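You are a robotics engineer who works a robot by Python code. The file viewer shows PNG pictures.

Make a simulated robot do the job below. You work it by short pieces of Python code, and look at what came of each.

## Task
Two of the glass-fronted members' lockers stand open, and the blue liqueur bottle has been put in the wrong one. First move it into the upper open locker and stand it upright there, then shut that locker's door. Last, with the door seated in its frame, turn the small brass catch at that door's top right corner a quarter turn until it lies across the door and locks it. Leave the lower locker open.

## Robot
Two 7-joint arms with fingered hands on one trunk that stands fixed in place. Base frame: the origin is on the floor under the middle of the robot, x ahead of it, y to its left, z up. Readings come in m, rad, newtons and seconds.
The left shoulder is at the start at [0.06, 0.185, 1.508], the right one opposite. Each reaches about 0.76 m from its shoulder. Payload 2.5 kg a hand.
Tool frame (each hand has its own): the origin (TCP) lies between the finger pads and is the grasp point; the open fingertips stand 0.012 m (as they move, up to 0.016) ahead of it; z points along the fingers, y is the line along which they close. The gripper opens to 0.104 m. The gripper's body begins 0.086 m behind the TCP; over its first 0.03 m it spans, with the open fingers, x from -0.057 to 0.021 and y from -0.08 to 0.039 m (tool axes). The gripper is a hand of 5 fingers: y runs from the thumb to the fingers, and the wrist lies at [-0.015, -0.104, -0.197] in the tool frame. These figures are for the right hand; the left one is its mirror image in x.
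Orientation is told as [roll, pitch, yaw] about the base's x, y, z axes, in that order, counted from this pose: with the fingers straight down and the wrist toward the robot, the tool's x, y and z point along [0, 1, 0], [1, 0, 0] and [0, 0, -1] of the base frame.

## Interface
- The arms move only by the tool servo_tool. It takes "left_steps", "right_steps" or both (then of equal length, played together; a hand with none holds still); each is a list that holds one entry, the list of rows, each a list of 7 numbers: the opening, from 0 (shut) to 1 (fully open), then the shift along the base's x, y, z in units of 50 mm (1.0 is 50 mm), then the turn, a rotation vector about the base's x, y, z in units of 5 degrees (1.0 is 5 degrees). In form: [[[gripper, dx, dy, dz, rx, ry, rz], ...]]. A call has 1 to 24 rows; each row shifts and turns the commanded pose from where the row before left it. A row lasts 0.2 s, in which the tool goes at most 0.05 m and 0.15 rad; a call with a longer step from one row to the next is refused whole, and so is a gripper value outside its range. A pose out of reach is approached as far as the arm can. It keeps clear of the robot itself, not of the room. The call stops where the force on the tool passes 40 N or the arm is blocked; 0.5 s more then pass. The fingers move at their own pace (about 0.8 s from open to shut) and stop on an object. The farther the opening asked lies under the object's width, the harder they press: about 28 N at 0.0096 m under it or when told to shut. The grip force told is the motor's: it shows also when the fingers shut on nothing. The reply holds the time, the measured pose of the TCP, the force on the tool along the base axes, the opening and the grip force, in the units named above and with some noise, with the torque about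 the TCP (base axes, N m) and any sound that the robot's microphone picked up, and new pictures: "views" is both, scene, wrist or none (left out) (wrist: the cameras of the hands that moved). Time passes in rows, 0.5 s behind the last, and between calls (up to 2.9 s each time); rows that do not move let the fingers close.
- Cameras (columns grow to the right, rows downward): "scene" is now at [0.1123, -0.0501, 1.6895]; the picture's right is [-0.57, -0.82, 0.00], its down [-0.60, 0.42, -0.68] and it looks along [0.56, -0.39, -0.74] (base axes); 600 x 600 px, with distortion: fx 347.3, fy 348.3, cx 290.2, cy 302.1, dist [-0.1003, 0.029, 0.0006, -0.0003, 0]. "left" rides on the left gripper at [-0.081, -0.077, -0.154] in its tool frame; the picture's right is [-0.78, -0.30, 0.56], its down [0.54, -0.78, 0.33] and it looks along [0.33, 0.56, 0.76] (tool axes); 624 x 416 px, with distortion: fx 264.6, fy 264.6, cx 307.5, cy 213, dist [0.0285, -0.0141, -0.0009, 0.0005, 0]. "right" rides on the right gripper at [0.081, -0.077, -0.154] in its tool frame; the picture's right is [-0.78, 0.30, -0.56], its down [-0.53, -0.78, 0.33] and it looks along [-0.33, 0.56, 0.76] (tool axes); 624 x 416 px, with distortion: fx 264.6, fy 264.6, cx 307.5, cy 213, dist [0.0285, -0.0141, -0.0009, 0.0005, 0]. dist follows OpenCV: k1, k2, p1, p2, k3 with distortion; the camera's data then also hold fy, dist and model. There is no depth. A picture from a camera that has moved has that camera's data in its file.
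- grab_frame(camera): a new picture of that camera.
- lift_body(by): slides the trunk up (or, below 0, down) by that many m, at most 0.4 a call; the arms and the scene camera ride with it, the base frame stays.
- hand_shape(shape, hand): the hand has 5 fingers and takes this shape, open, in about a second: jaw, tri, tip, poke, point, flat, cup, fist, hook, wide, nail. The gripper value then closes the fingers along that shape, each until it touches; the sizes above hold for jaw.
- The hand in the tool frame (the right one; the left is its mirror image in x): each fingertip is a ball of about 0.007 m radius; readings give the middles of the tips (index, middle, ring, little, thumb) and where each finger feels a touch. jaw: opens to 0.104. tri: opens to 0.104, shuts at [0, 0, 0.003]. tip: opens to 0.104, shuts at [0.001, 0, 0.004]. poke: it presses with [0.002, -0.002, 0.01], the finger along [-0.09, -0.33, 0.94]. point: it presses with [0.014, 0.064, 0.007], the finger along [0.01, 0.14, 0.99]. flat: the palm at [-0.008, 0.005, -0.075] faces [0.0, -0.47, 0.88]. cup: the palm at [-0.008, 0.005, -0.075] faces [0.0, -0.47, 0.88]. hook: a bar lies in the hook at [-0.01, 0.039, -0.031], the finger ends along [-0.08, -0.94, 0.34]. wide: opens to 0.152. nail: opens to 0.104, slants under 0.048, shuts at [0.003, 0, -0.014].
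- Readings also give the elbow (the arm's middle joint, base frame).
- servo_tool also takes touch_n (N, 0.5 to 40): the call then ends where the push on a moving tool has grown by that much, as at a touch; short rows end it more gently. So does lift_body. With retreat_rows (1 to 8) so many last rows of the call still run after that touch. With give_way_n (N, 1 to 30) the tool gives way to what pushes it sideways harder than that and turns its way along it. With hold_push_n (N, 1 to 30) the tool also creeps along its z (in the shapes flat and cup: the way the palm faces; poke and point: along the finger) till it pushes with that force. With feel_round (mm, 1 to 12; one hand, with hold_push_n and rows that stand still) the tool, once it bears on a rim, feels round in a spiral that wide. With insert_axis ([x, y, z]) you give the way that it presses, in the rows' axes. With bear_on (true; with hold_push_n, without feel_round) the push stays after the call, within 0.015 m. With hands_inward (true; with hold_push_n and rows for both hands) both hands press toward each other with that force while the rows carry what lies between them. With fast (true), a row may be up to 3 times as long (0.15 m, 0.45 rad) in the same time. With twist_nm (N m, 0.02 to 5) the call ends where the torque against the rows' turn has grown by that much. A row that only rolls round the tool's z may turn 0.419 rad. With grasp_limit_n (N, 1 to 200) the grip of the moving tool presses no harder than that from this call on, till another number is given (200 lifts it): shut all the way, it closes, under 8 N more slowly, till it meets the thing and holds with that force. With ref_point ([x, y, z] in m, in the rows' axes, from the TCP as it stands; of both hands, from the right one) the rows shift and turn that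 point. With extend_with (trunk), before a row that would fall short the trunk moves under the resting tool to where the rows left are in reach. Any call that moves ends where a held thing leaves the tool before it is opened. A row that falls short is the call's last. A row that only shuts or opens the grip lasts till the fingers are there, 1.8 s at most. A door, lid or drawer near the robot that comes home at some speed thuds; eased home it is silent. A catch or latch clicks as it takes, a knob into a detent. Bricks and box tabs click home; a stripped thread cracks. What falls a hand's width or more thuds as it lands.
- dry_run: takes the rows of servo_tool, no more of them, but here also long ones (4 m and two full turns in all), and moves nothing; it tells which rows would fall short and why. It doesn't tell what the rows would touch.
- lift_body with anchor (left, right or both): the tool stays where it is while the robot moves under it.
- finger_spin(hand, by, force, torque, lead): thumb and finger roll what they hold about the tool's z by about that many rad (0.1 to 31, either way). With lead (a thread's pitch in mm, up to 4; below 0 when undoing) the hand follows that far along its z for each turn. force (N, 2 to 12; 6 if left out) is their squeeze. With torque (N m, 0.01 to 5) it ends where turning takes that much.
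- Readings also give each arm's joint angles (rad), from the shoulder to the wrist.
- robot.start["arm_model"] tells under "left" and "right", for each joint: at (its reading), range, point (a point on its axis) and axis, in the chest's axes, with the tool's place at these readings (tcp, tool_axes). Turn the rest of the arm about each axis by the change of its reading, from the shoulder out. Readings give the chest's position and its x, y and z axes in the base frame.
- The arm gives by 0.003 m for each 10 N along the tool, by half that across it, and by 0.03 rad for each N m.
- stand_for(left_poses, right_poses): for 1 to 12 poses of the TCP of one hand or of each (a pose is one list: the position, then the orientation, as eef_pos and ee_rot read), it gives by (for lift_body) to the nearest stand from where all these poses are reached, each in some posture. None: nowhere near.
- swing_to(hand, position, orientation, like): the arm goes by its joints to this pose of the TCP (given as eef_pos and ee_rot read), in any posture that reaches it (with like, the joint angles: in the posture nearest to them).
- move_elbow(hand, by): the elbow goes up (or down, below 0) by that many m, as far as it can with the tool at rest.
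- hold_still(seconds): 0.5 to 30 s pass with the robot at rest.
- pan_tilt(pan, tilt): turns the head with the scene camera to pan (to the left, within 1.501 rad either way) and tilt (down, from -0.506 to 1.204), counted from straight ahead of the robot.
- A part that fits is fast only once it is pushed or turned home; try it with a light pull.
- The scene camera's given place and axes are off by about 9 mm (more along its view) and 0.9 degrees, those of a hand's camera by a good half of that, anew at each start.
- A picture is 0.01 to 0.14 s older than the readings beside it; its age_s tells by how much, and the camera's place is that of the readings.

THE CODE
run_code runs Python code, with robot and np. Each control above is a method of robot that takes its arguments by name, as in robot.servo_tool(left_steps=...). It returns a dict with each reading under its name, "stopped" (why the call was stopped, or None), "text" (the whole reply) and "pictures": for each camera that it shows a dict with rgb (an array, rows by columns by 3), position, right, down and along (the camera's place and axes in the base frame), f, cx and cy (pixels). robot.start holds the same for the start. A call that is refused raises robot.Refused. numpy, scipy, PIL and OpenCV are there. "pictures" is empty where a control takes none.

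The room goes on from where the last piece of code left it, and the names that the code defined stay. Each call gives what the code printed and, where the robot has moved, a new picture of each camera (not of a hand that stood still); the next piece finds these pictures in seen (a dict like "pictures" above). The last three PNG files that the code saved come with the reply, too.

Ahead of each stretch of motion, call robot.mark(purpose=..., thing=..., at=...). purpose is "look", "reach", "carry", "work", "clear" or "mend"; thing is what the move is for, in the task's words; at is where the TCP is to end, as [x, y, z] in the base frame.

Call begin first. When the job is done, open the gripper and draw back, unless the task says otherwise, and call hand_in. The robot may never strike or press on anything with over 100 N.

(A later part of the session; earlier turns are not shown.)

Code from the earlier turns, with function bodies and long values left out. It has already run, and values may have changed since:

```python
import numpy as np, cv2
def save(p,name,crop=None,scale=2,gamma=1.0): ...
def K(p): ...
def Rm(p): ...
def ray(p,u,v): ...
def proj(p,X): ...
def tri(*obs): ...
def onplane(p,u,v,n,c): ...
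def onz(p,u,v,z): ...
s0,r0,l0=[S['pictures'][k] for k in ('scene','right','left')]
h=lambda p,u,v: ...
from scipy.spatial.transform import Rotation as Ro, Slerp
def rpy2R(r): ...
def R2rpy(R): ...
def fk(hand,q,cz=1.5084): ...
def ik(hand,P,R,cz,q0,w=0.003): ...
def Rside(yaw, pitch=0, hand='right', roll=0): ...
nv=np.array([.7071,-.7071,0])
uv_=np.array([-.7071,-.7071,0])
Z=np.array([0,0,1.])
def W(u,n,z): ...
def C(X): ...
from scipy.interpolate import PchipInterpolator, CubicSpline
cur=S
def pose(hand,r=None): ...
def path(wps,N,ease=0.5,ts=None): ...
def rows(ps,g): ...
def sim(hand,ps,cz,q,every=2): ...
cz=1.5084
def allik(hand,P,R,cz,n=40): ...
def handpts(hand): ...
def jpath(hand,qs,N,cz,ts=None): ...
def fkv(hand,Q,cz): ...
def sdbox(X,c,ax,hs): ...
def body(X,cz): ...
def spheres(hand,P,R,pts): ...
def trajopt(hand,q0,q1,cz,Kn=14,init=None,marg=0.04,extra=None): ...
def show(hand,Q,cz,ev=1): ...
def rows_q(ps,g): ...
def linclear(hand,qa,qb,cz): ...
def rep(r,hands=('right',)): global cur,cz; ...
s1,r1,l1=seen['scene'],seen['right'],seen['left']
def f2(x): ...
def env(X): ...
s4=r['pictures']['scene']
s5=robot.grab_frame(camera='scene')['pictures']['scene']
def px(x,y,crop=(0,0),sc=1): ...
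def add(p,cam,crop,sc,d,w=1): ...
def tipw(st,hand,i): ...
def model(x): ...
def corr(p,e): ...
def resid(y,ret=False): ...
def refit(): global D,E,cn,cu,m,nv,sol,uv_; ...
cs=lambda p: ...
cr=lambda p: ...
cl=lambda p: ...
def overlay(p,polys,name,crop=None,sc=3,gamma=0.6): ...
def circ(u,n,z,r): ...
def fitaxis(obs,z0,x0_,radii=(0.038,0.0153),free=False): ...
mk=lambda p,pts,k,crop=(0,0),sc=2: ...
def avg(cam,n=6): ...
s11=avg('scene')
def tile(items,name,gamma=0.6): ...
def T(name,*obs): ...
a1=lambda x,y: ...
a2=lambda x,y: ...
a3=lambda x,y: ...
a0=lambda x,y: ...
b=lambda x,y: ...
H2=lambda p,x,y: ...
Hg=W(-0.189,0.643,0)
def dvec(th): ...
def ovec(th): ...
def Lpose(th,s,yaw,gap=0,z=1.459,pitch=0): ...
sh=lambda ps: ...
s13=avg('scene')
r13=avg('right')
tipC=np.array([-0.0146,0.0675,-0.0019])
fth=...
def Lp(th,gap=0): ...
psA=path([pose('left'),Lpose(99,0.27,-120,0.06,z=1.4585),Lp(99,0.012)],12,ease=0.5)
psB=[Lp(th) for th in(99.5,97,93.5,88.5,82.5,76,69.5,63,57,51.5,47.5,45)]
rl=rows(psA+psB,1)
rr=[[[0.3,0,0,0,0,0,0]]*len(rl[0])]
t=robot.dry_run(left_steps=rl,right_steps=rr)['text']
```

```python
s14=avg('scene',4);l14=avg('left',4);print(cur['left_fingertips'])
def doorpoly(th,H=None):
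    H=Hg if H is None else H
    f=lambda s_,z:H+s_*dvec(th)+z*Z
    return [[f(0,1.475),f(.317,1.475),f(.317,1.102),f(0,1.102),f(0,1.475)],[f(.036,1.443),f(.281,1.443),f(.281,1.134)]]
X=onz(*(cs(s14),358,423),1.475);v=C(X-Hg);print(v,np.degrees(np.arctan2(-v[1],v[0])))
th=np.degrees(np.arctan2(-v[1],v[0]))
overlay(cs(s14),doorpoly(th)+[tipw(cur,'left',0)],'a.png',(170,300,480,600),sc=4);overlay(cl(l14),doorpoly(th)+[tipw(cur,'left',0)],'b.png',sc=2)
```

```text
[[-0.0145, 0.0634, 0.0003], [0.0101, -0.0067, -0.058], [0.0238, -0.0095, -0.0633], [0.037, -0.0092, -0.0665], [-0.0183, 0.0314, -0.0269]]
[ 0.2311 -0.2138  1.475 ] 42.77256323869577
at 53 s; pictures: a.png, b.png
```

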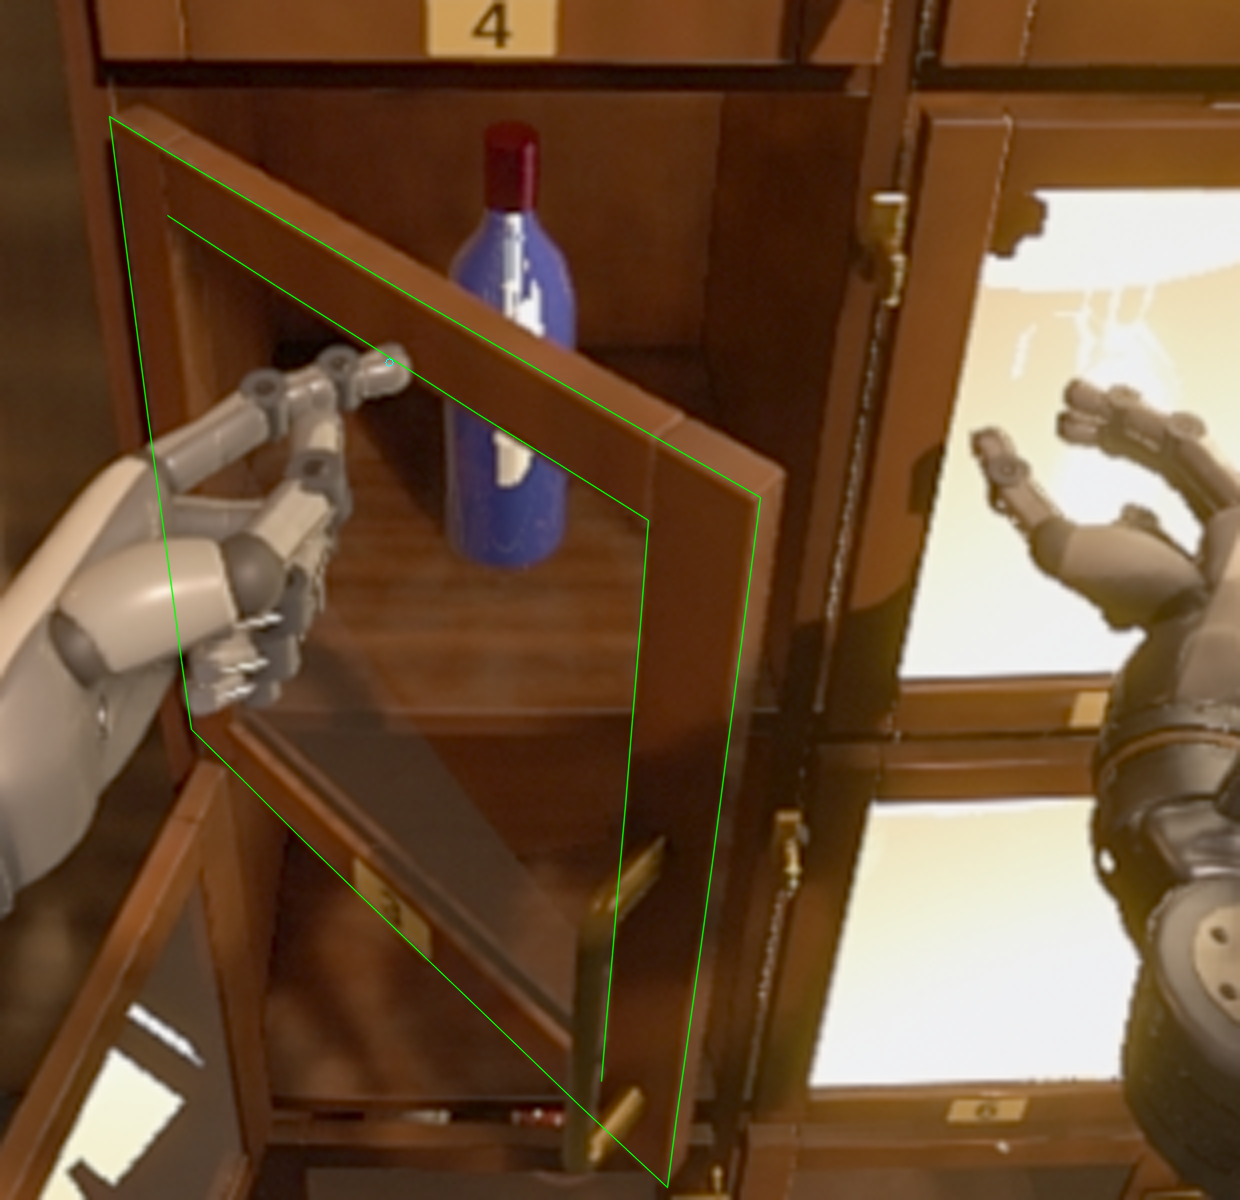

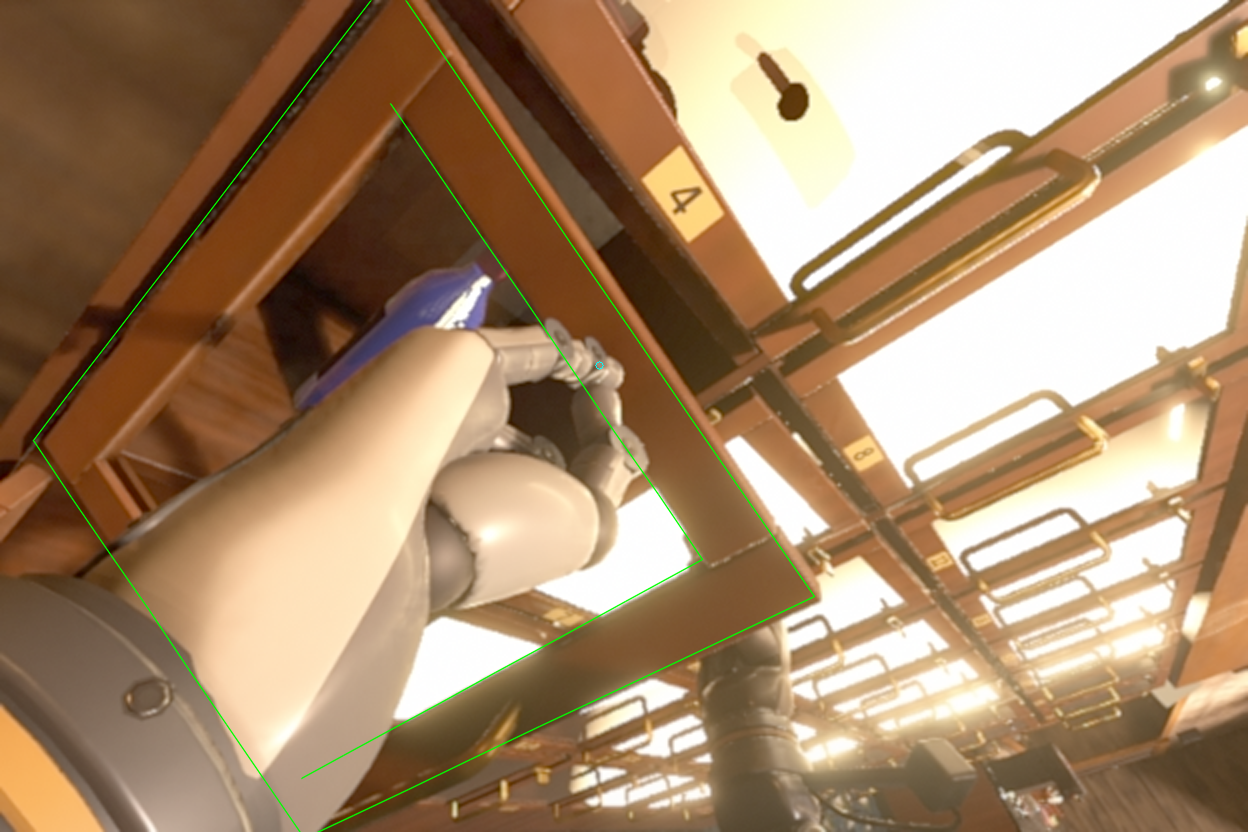

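```python
tipC=np.array([-0.0145,0.0634,0.0003])
ps=[pose('left')]+[Lp(th) for th in(43,40.5,37,33,28.5,24,20,16.5,13.5,11,9,7.5)]
ps_end=[Lp(7.5)]+[Lp(th) for th in(6,4.5,3,2,1,0)]+[Lp(0,-g) for g in(0.002,0.004,0.006,0.008)]
t=robot.dry_run(left_steps=rows(ps+ps_end[1:],1))['text'];print(t)
if t.startswith('every'):
    robot.mark(purpose='work',thing="upper locker's door",at=Lp(0)[0].tolist())
    r=robot.servo_tool(left_steps=rows(ps,1));rep(r,('left',))
    if r['stopped'] is None:
        r=robot.servo_tool(left_steps=rows(ps_end,1),touch_n=5);rep(r,('left',));print(r['left_fingertips'],C(tipw(r,'left',0)))
```

```text
every row is in reach
left fingertips at the last pose, as now bent (base frame): [[0.509, -0.402, 1.458], [0.468, -0.32, 1.434], [0.468, -0.315, 1.42], [0.469, -0.311, 1.407], [0.49, -0.364, 1.462]]
t 55.5 stopped: None cz 1.5249
left P [ 0.4292 -0.3635  1.4437] C [-0.0467  0.5605  1.4437] rot [-1.573, -0.004, -0.447] F [-0.7, 1.1, -0.1] T [-0.04, -0.01, 0.02] gap 0.0961 0.0 
  q [1.311, -0.274, -1.58, 0.901, 0.305, 0.213, 2.587] el [0.3064, 0.0954, 1.4557]
  left joints allow a turn about the tool's z of : [0.175, -0.349]
t 57.9 stopped: stopped in row 9 (left hand): the force on the tool changed by as much as was asked; the commanded pose now lies on the row's line, as far along as the tool got cz 1.5252
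left P [ 0.4463 -0.3719  1.4437] C [-0.0529  0.5785  1.4437] rot [-1.573, -0.005, -0.413] F [-4.0, 4.8, -0.7] T [-0.08, -0.04, 0.14] gap 0.0961 0.1 
  q [1.328, -0.358, -1.599, 0.735, 0.318, 0.265, 2.611] el [0.3008, 0.0734, 1.4653]
  left_touch : [[-0.0085, 0.0654, 0.0067], None, None, None, None]
  left joints allow a turn about the tool's z of : [0.0, -0.175]
  heard : click
  stopped in row 9 (left hand) : the force on the tool changed by as much as was asked; the commanded pose now lies on the row's line, as far along as the tool got
[[-0.0129, 0.0592, 0.0023], [0.0101, -0.0067, -0.058], [0.0238, -0.0095, -0.0633], [0.037, -0.0092, -0.0665], [-0.0183, 0.0314, -0.0269]] [-0.0723  0.6344  1.4569]
at 58 s; pictures: scene, left
```

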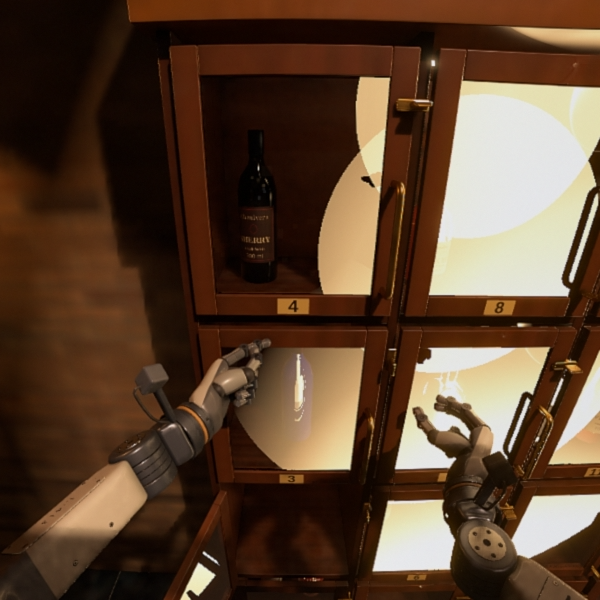

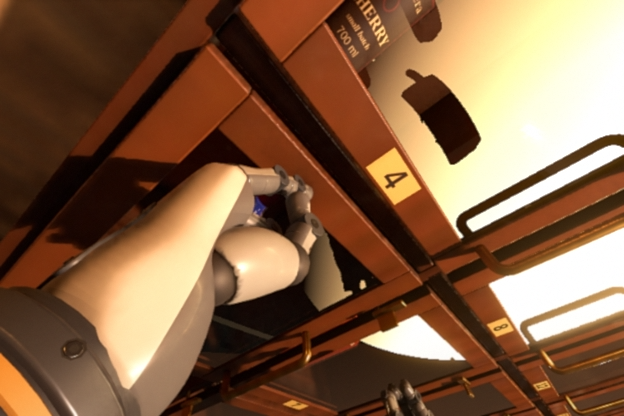

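```python
s15=avg('scene');r15=avg('right');l15=avg('left');st15=cur
def catchpoly(pv,ang=0,nf=0.613,nb=0.633):
    c,s_=np.cos(np.radians(ang)),np.sin(np.radians(ang))
    f=lambda a,b_,n:W(pv[0]+a*c-b_*s_,n,pv[1]+a*s_+b_*c)
    rect=lambda w,lo,hi,n:[f(-w,lo,n),f(w,lo,n),f(w,hi,n),f(-w,hi,n),f(-w,lo,n)]
    return [rect(.007,-.014,.028,nb),rect(.003,-.0115,.0115,nf)]
pv=(0.137,1.4165)
overlay(cr(r15),catchpoly(pv)+doorpoly(0),'a.png',(130,215,250,320),sc=9)
overlay(cs(s15),catchpoly(pv)+doorpoly(0),'b.png',(350,305,430,395),sc=10)
overlay(cl(l15),catchpoly(pv)+doorpoly(0),'c.png',(340,250,460,350),sc=9)
```

```text
at 58 s; pictures: a.png, b.png, c.png
```

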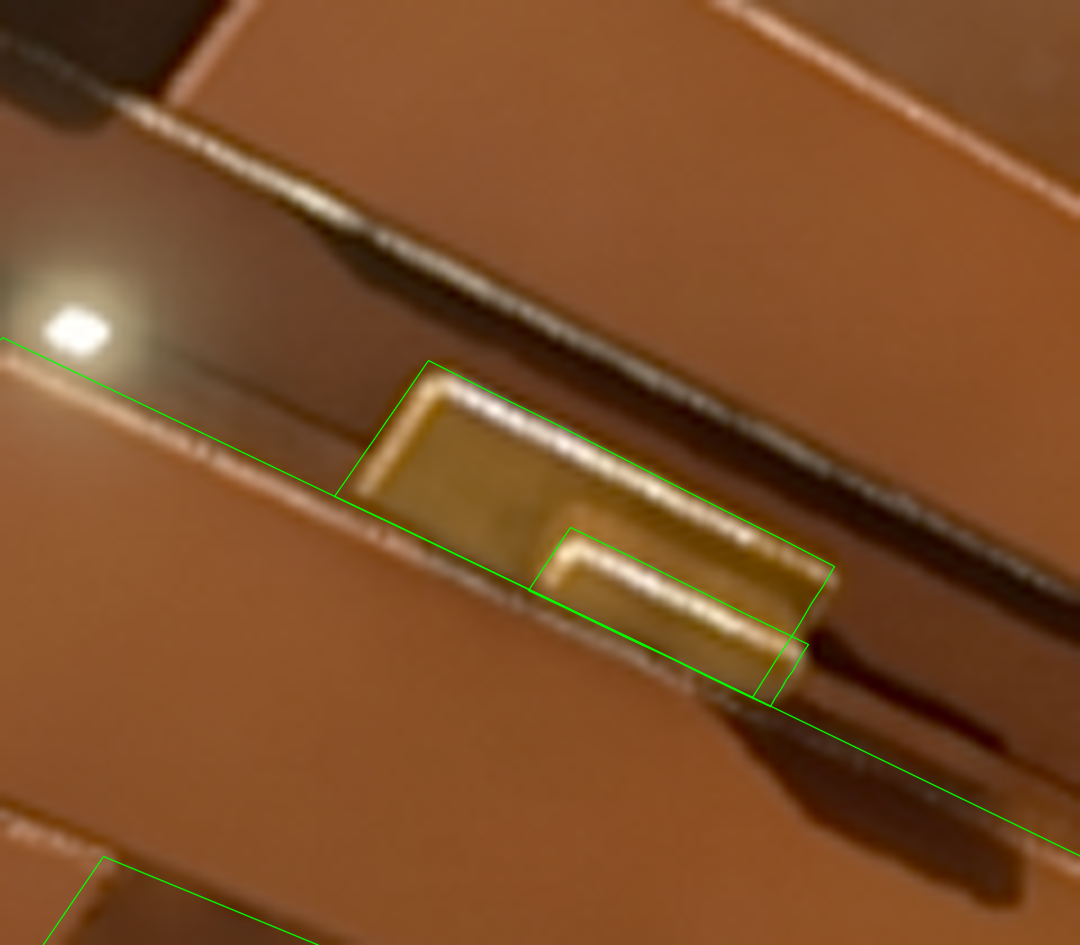

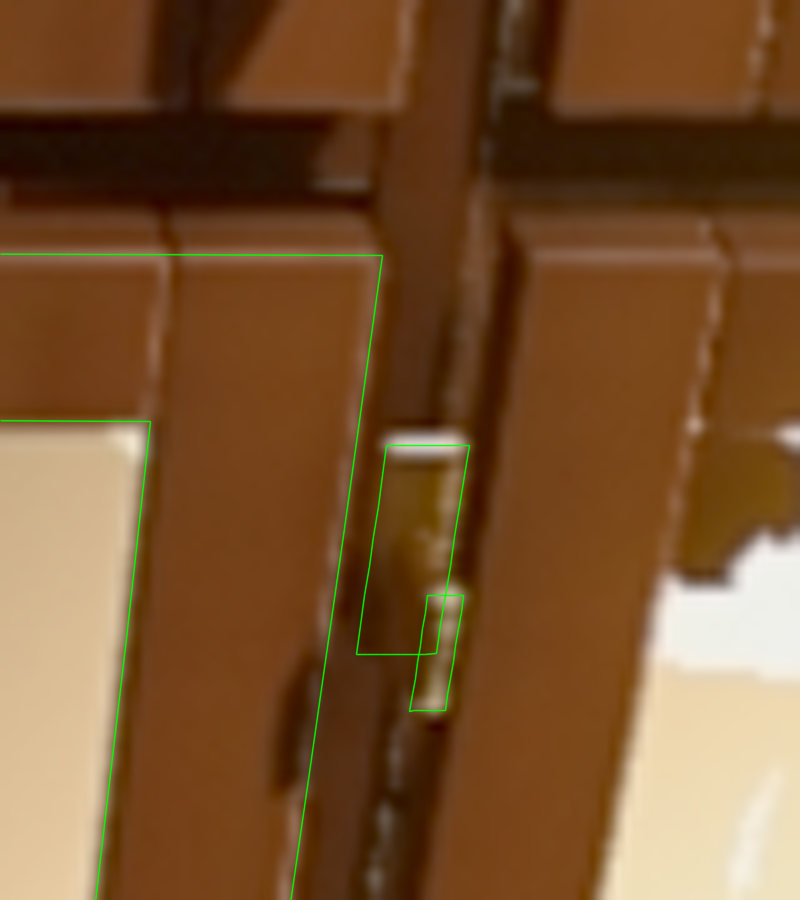

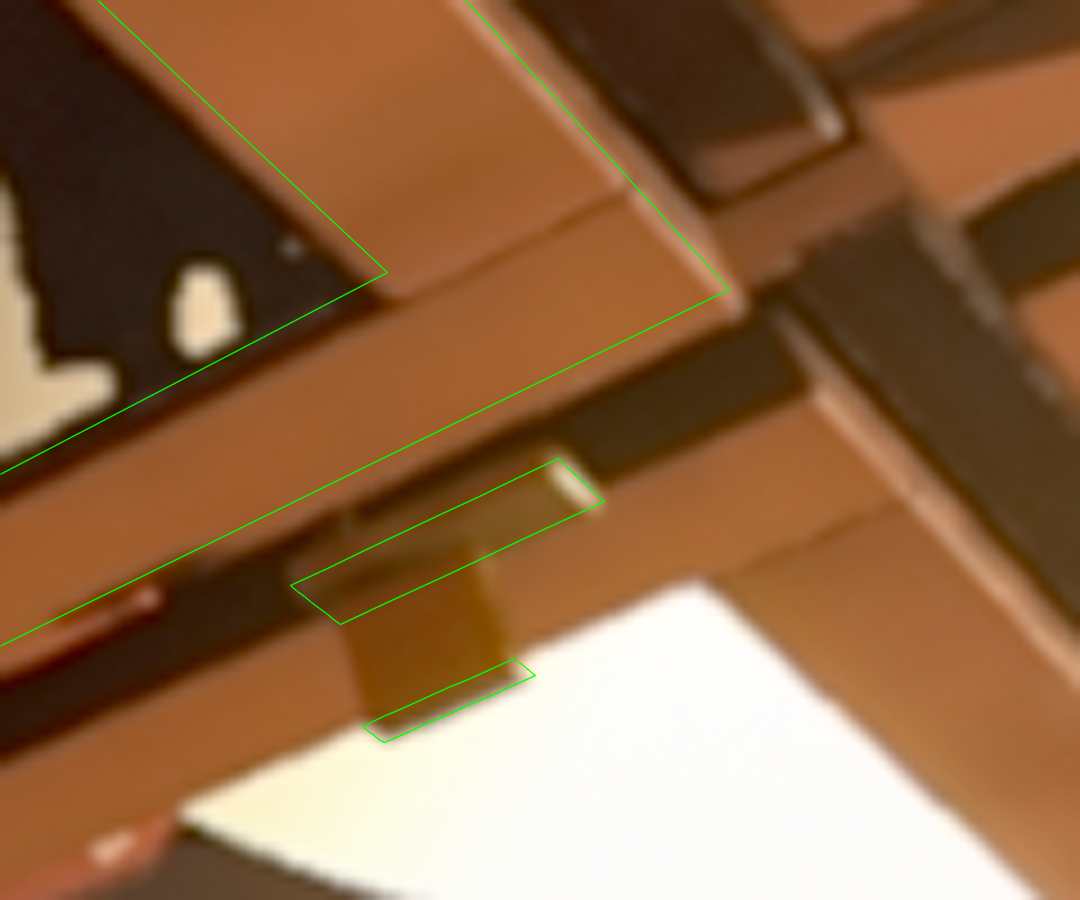

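```python
overlay(cs(s15),[np.array(p_)+0.3995*Z for p_ in catchpoly(pv,90)],'a.png',(385,88,445,122),sc=16)
print(cur['right_fingertips'])
Pcat=W(0.1368,0.6180,1.4163);Rcat=Rside(-45)
psa=path([pose('right'),(Pcat-0.04*nv+0.003*uv_,Rside(-42)),(Pcat-0.022*nv,Rcat)],7)
psb=path([(Pcat-0.022*nv,Rcat),(Pcat,Rcat)],3)
ps3=[(Pcat,Ro.from_rotvec(-nv*np.radians(a_)).as_matrix()@Rcat) for a_ in range(0,101,10)]
q=sim('right',psa+psb[1:]+ps3[1:],cz,cur['right_joint angles'],3)
print(robot.dry_run(right_steps=rows_q(psa+psb[1:]+ps3[1:]+[(Pcat-0.05*nv,ps3[-1][1])],0.3))['text'])
```

```text
[[0.0078, 0.0221, 0.0033], [-0.0102, 0.0229, 0.0039], [-0.0248, -0.0073, -0.0557], [-0.0373, -0.008, -0.0608], [0.0, -0.0234, 0.0032]]
0 [-1.04  0.47  0.71  2.33  2.36  0.92  0.07] 0.0 tcp [0.189 0.564 1.379] wr [0.17  0.341 1.365] el [0.321 0.131 1.394] d 0.247
3 [-0.83  0.55  0.56  2.45  2.4   1.32 -0.18] 0.0 tcp [0.164 0.558 1.406] wr [0.109 0.342 1.391] el [0.303 0.171 1.361] d 0.217
6 [-0.37  0.64  0.28  2.32  2.29  1.66 -0.38] 0.0 tcp [0.138 0.583 1.416] wr [0.04  0.383 1.401] el [0.248 0.248 1.32 ] d 0.248
9 [-0.26  0.67  0.26  2.2   2.31  1.65 -0.38] 0.0 tcp [0.137 0.611 1.416] wr [0.032 0.413 1.401] el [0.234 0.27  1.318] d 0.276
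12 [-0.36  0.77  0.2   2.11  2.16  1.61 -0.45] 0.0 tcp [0.137 0.618 1.416] wr [0.044 0.421 1.367] el [0.258 0.275 1.34 ] d 0.297
15 [-0.58  0.93  0.18  2.01  1.96  1.57 -0.58] 0.0 tcp [0.137 0.618 1.416] wr [0.081 0.421 1.327] el [0.292 0.278 1.381] d 0.317
18 [-0.88  1.05  0.31  1.95  1.79  1.49 -0.75] 0.0 tcp [0.137 0.618 1.416] wr [0.133 0.421 1.311] el [0.318 0.278 1.428] d 0.33
20 [-1.12  1.06  0.48  1.93  1.67  1.37 -0.88] 0.0 tcp [0.137 0.618 1.416] wr [0.17  0.421 1.316] el [0.331 0.27  1.455] d 0.334
every row is in reach
right fingertips at the last pose, as now bent (base frame): [[0.316, -0.495, 1.436], [0.304, -0.507, 1.44], [0.248, -0.48, 1.413], [0.235, -0.484, 1.414], [0.304, -0.506, 1.393]]
at 58 s; pictures: scene, a.png
```

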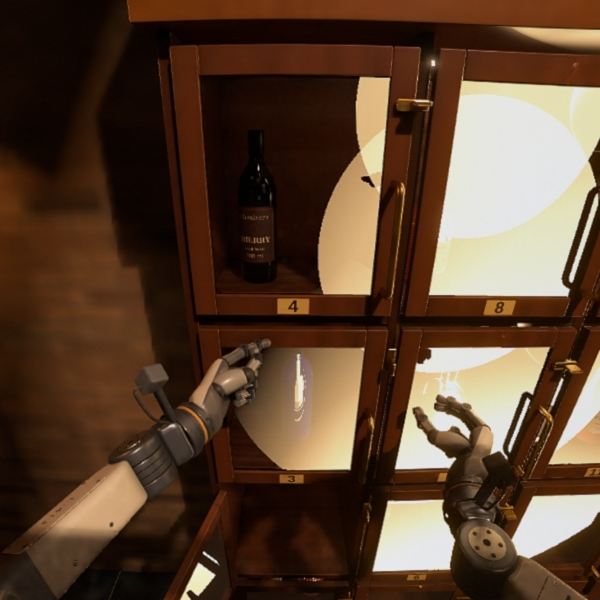

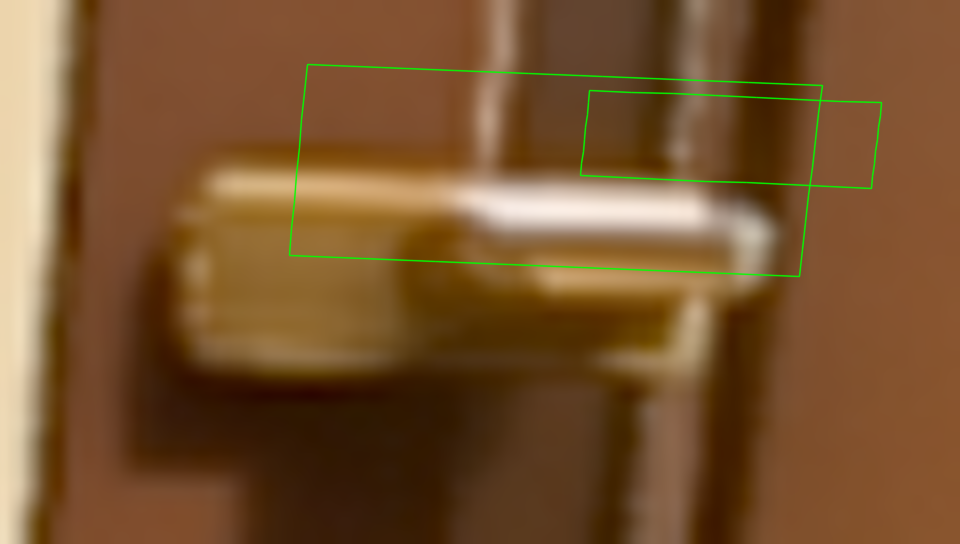

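```python
def catchpoly(pv,ang=0,nf=0.613,nb=0.633,dl=0.008):
    c,s_=np.cos(np.radians(ang)),np.sin(np.radians(ang))
    f=lambda a,b_,n:W(pv[0]+a*c-b_*s_,n,pv[1]+a*s_+b_*c)
    rect=lambda w,lo,hi,n:[f(-w,lo,n),f(w,lo,n),f(w,hi,n),f(-w,hi,n),f(-w,lo,n)]
    return [np.array(rect(.007,-.014+dl,.028+dl,nb)),np.array(rect(.003,-.0115+dl,.0115+dl,nf))]
pv=(0.137,1.4085)
overlay(cs(s15),[p_+0.3995*Z for p_ in catchpoly(pv,90)],'a.png',(385,88,445,122),sc=14)
overlay(cs(s5),[p_-0.799*Z for p_ in catchpoly(pv,90)],'b.png',(345,450,395,482),sc=16)
overlay(cs(s15),[p_+0.34*uv_ for p_ in catchpoly(pv,90)],'c.png',(540,350,600,385),sc=14)
```

```text
at 58 s; pictures: a.png, b.png, c.png
```

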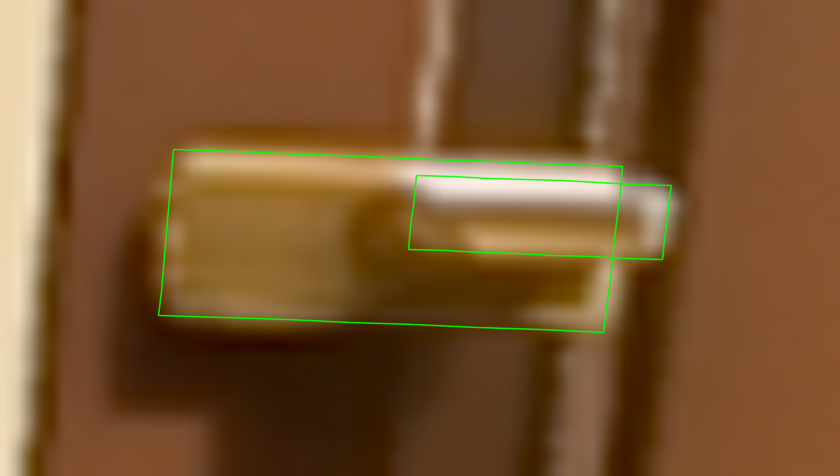

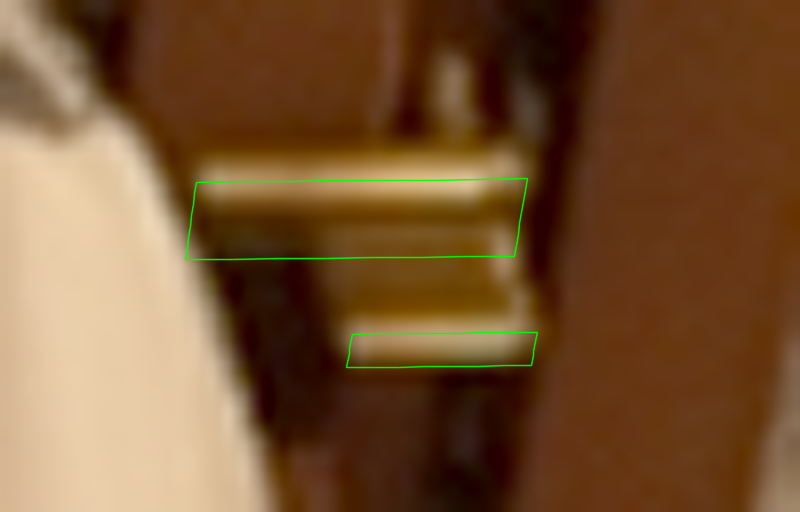

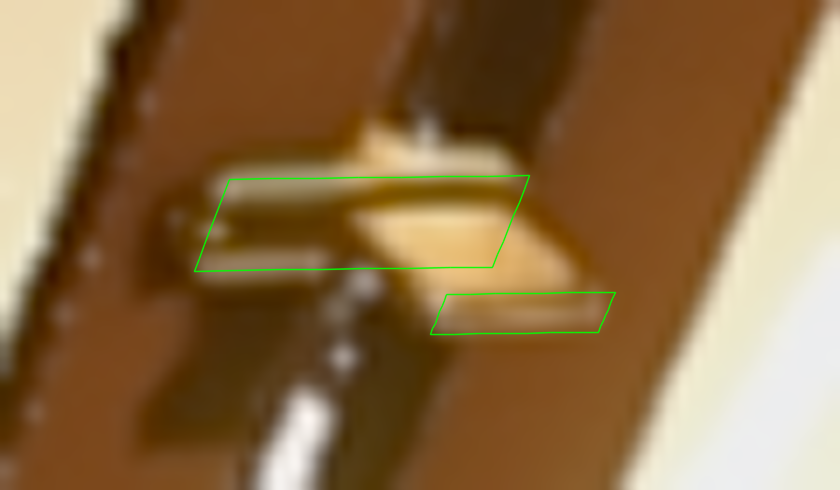

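```python
Pcat=W(0.1368,0.6180,1.4170)
psa=path([pose('right'),(Pcat-0.042*nv+0.004*uv_,Rside(-41)),(Pcat-0.02*nv,Rcat)],7)
t=robot.dry_run(right_steps=rows(psa,0.3))['text'];print(t)
if t.startswith('every'):
    robot.mark(purpose='reach',thing='brass catch',at=Pcat.tolist())
    r=robot.servo_tool(right_steps=rows(psa,0.3));rep(r,('right','left'))
    s16=avg('scene',4);r16=avg('right',4);l16=avg('left',4)
    tips=[tipw(r,'right',i) for i in(0,1,4)];print(C(np.array(tips)))
    overlay(cr(r16),catchpoly(pv)+tips,'a.png',(220,160,380,340),sc=6)
    overlay(cs(s16),catchpoly(pv)+tips,'b.png',(350,325,440,415),sc=10)
    overlay(cl(l16),catchpoly(pv)+tips,'c.png',(340,270,460,380),sc=8)
```

```text
every row is in reach
right fingertips at the last pose, as now bent (base frame): [[0.313, -0.54, 1.424], [0.312, -0.541, 1.407], [0.292, -0.478, 1.391], [0.289, -0.473, 1.379], [0.344, -0.508, 1.416]]
t 60.6 stopped: None cz 1.5251
right P [ 0.326  -0.5224  1.4147] C [0.1386 0.6    1.4147] rot [1.574, -0.001, -2.352] F [-0.6, -0.9, -0.3] T [0.02, -0.01, -0.03] gap 0.0318 0.0 
  q [-0.29, 0.623, 0.274, 2.238, 2.274, 1.627, -0.394] el [0.0194, -0.3463, 1.3126]
left P [ 0.4441 -0.3711  1.4437] C [-0.0519  0.5764  1.4437] rot [-1.572, -0.001, -0.415] F [-8.2, 7.3, -1.6] T [0.01, 0.03, 0.21] gap 0.0961 0.1 
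  q [1.325, -0.354, -1.597, 0.747, 0.318, 0.257, 2.608] el [0.3018, 0.0733, 1.4653]
  left_touch : [[-0.0096, 0.0679, 0.0046], None, None, None, None]
  right joints allow a turn about the tool's z of : [4.363, -2.793]
[[0.1607 0.6034 1.4225]
 [0.1615 0.604  1.4045]
 [0.1152 0.6031 1.4147]]
at 61 s; pictures: scene, right, left, a.png, b.png, c.png
```

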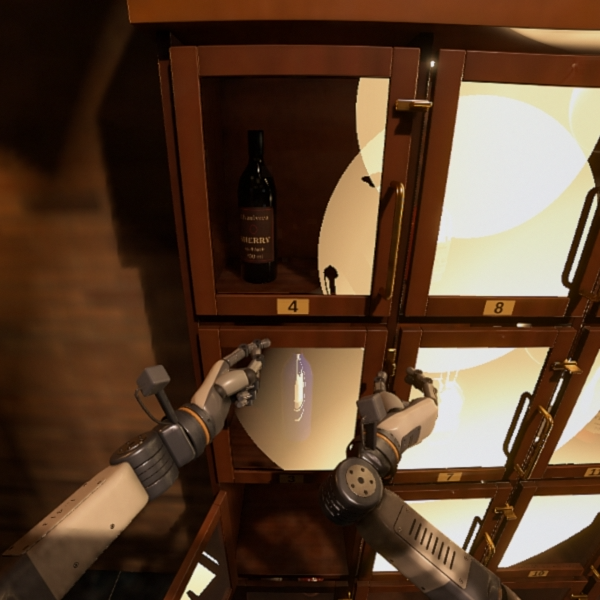

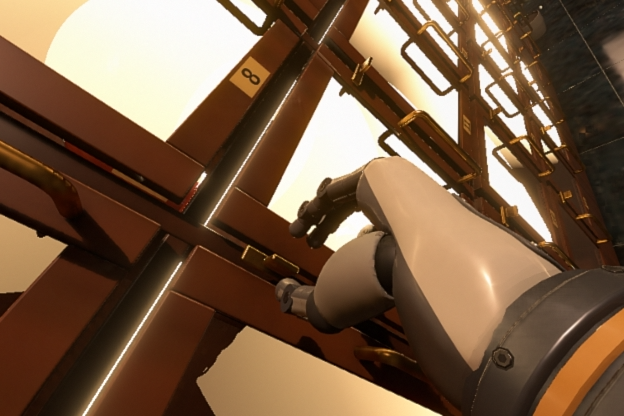

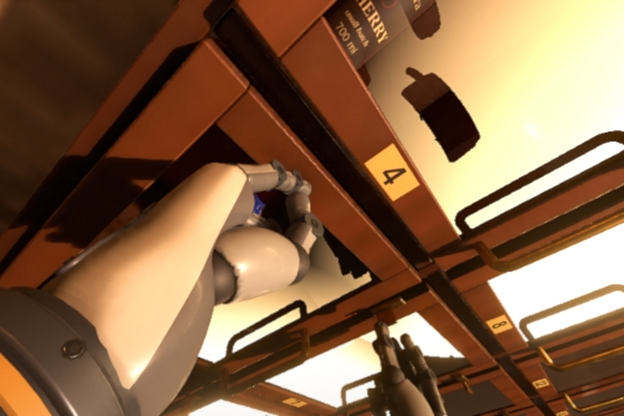

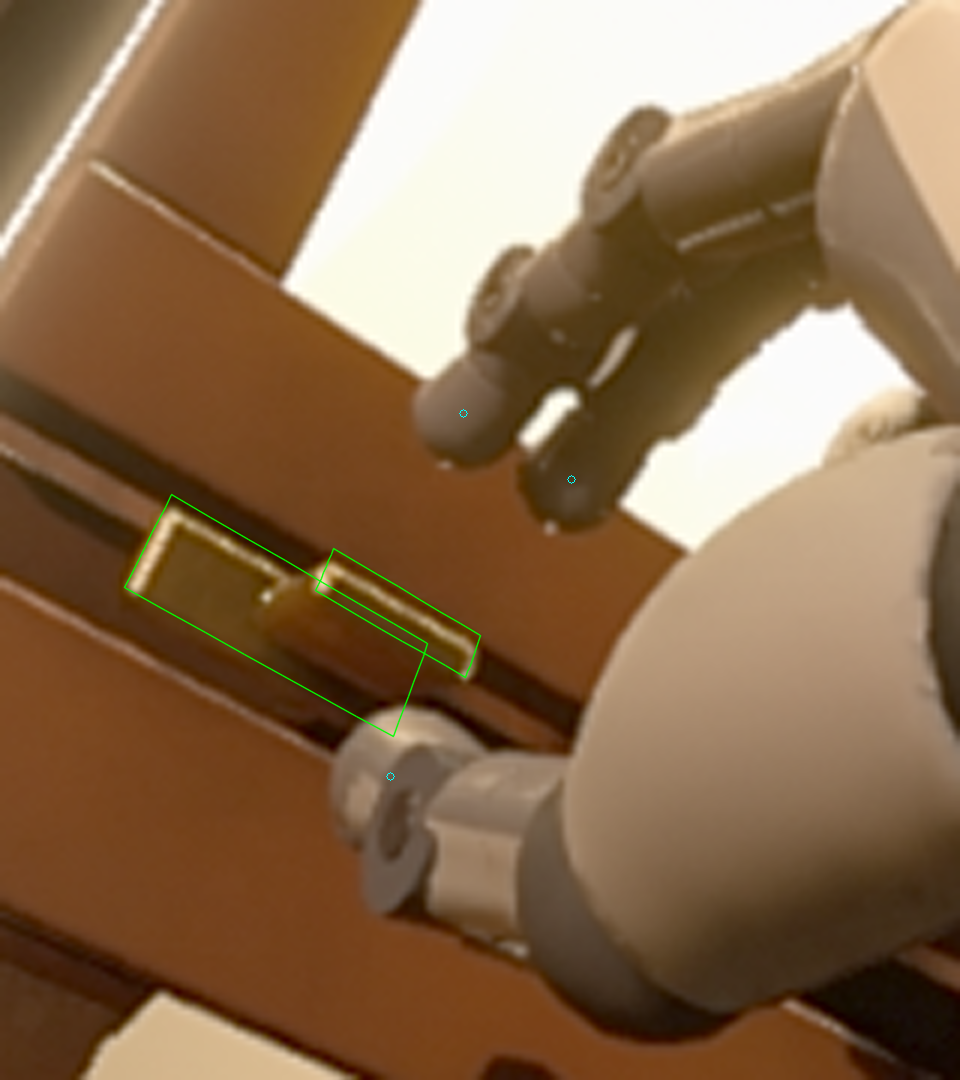

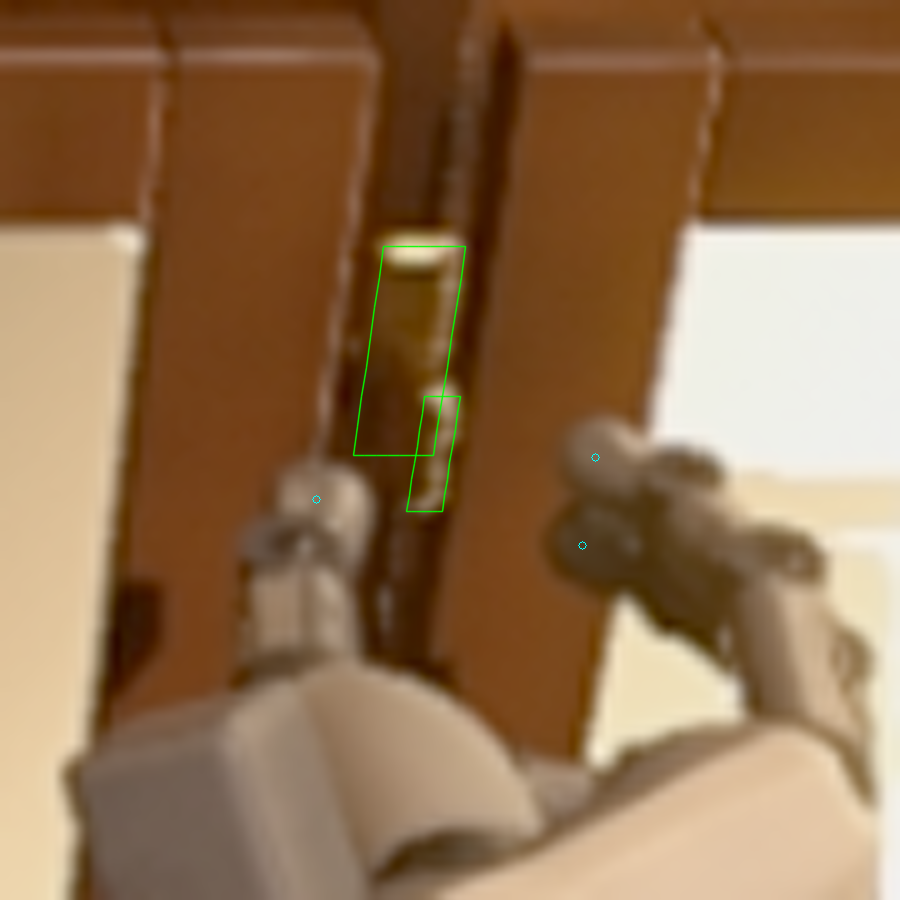

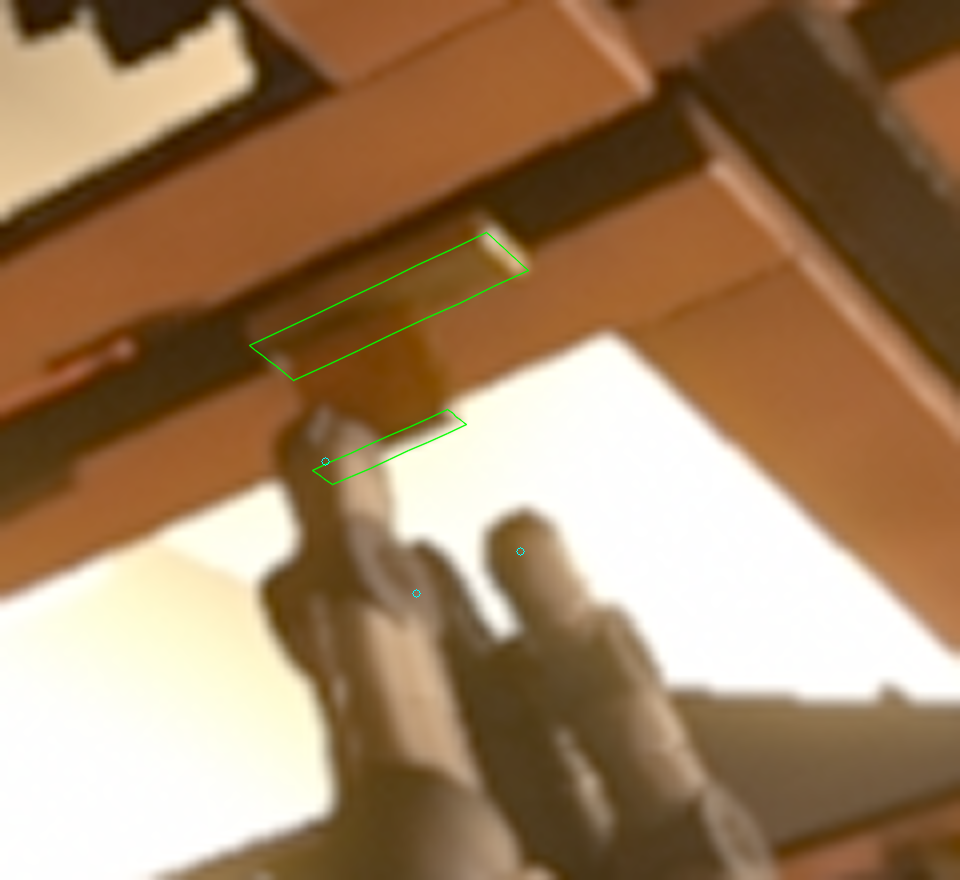

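```python
ps=path([pose('right'),(Pcat,Rcat)],3)
rr=rows(ps,[0.28,0.22,0.18]);rr[0]+=[[0,0,0,0,0,0,0]]
robot.mark(purpose='reach',thing='brass catch',at=Pcat.tolist())
r=robot.servo_tool(right_steps=rr,grasp_limit_n=16);rep(r,('right','left'));print(r['right_fingertips'])
r17=robot.grab_frame(camera='right')['pictures']['right']
overlay(cr(r17),catchpoly(pv),'a.png',(220,160,380,340),sc=6)
```

```text
t 62.4 stopped: None cz 1.5251
right P [ 0.3406 -0.5321  1.4184] C [0.1351 0.6172 1.4184] rot [1.569, 0.0, -2.362] F [1.1, 0.7, -0.7] T [0.0, 0.02, -0.06] gap 0.012 3.7 
  q [-0.213, 0.644, 0.264, 2.166, 2.299, 1.613, -0.41] el [0.0334, -0.3519, 1.3148]
left P [ 0.4415 -0.3705  1.4447] C [-0.0505  0.5741  1.4447] rot [-1.572, -0.001, -0.416] F [-10.3, 9.0, -2.8] T [-0.04, 0.0, 0.22] gap 0.0002 0.1 
  q [1.323, -0.353, -1.595, 0.75, 0.318, 0.257, 2.606] el [0.2981, 0.0727, 1.4638]
  left_touch : [[-0.0099, 0.0689, 0.0053], None, None, None, None]
  right_touch : [[0.0082, 0.0041, 0.0018], [-0.0089, 0.0038, 0.0022], None, None, [0.0012, -0.0023, 0.0015]]
  right joints allow a turn about the tool's z of : [4.712, -2.967]
[[0.0074, 0.0102, 0.0022], [-0.0093, 0.0093, 0.0011], [-0.0252, -0.0071, -0.0579], [-0.0361, -0.0076, -0.0647], [0.0015, -0.0069, 0.0005]]
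at 62 s; pictures: scene, right, left, a.png
```

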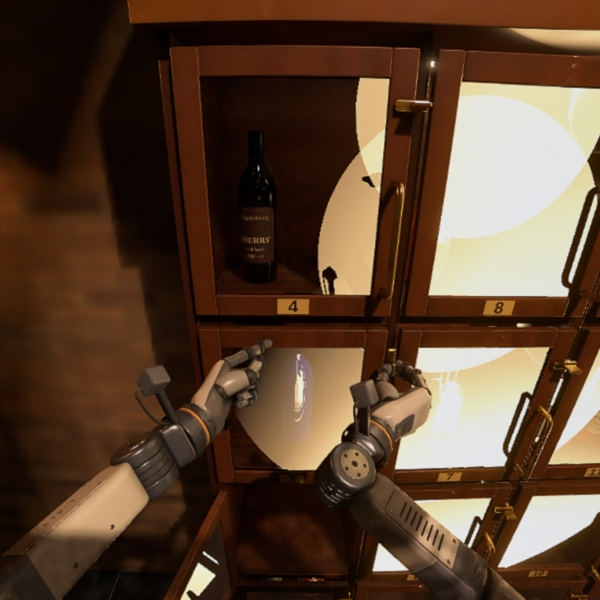

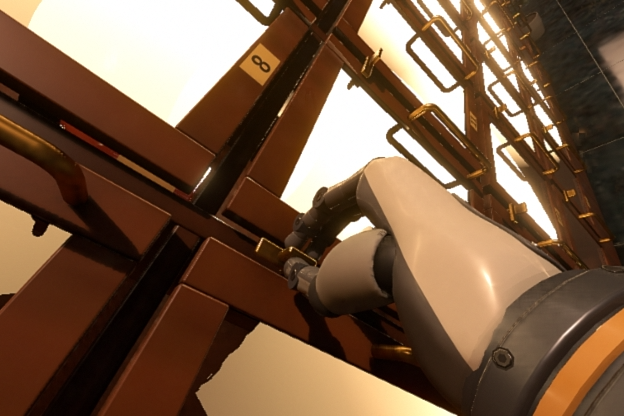

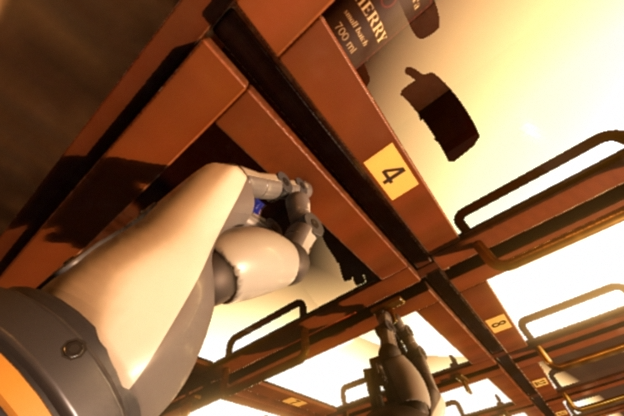

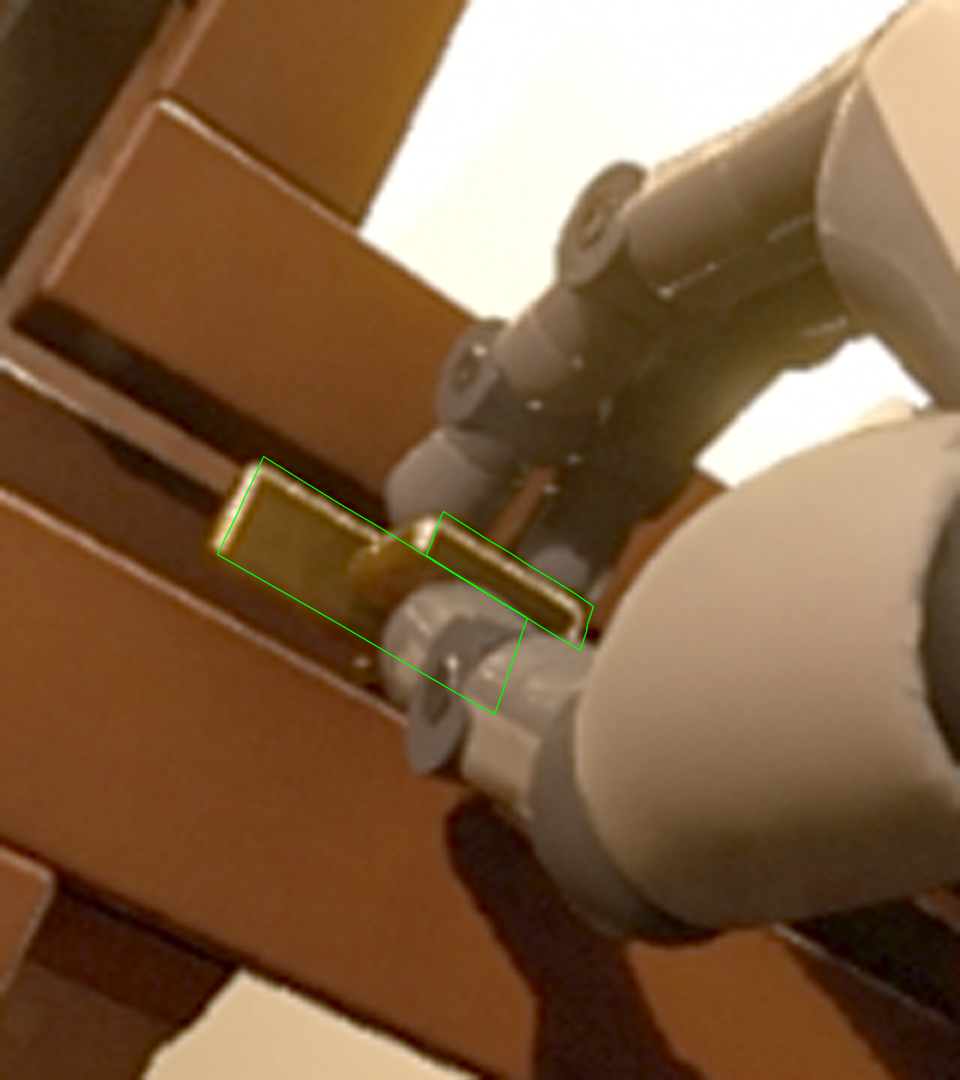

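```python
g=robot.grab_frame(camera='right');print({k:v for k,v in g.items() if k!='pictures'})
P0,R_0=pose('right');P0=W(0.1358,0.6176,1.418);Pv=W(0.137,0.6176,1.4082)
def turnpose(a_):
    Rr=Ro.from_rotvec(-nv*np.radians(a_)).as_matrix();return Pv+Rr@(P0-Pv),Rr@Rcat
angs=[0,0,2,6,12,19,26,33,40,47,54,61,68,74,79,83,86,88,90]
ps=[turnpose(a_) for a_ in angs];rr=rows(ps,0)
rl=[[[1,*(-0.002*nv/0.05),0,0,0]]+[[1,0,0,0,0,0,0]]*(len(rr[0])-1)]
print(robot.dry_run(right_steps=rr,left_steps=rl)['text']);print(C(ps[-1][0]))
```

```text
{'stopped': None, 'text': 'taken', 'taken': ''}
every row is in reach
left fingertips at the last pose, as now bent (base frame): [[0.501, -0.397, 1.457], [0.463, -0.315, 1.434], [0.462, -0.309, 1.42], [0.464, -0.306, 1.407], [0.485, -0.359, 1.462]]
right fingertips at the last pose, as now bent (base frame): [[0.353, -0.523, 1.418], [0.341, -0.535, 1.417], [0.288, -0.503, 1.401], [0.276, -0.507, 1.4], [0.348, -0.527, 1.401]]
[0.1272 0.6176 1.407 ]
at 62 s; pictures: scene
```

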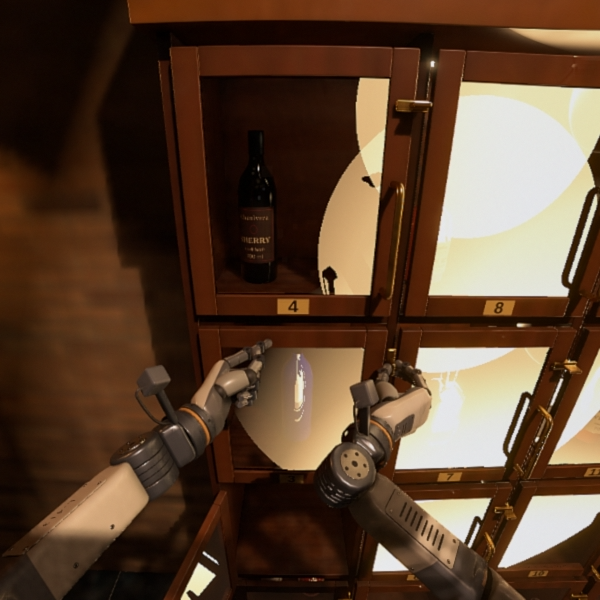

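```python
robot.mark(purpose='work',thing='brass catch',at=ps[-1][0].tolist())
r=robot.servo_tool(right_steps=rr,left_steps=rl,twist_nm=0.35);rep(r,('right','left'));print(r['right_fingertips'])
_,Rn=pose('right');print('turned',np.degrees(Ro.from_matrix(Rn@Rcat.T).as_rotvec())@-nv)
s18=avg('scene',4);r18=avg('right',4);l18=avg('left',4)
overlay(cr(r18),catchpoly(pv,90),'a.png',(220,160,380,340),sc=6)
overlay(cs(s18),catchpoly(pv,90),'b.png',(350,325,440,415),sc=10)
```

```text
t 66.6 stopped: None cz 1.5259
right P [ 0.3453 -0.5273  1.4081] C [0.1284 0.6171 1.4081] rot [3.12, -1.56, 2.372] F [-1.7, -2.9, 2.9] T [-0.01, -0.01, 0.01] gap 0.0081 15.9 
  q [-0.901, 1.077, 0.276, 1.906, 1.723, 1.47, -0.824] el [-0.0241, -0.4269, 1.4365]
left P [ 0.4444 -0.3696  1.4458] C [-0.0532  0.5756  1.4458] rot [-1.573, -0.007, -0.413] F [-5.3, 5.7, 1.5] T [-0.09, -0.08, 0.18] gap 0.0959 0.1 
  q [1.321, -0.34, -1.59, 0.768, 0.316, 0.25, 2.597] el [0.3024, 0.0764, 1.4634]
  left_touch : [[-0.0109, 0.0708, 0.0039], None, None, None, None]
  right_touch : [[0.0086, 0.0061, 0.0032], [-0.0083, 0.0035, 0.0026], None, None, [0.0004, -0.0011, 0.001]]
  left joints allow a turn about the tool's z of : [0.175, -0.349]
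  right joints allow a turn about the tool's z of : [6.283, -1.396]
[[0.0087, 0.0104, 0.003], [-0.0092, 0.009, 0.0031], [-0.0246, -0.0041, -0.0654], [-0.0362, -0.0063, -0.0709], [-0.0005, -0.0054, 0.0001]]
turned 89.98708505301455
at 67 s; pictures: scene, right, left, a.png, b.png
```

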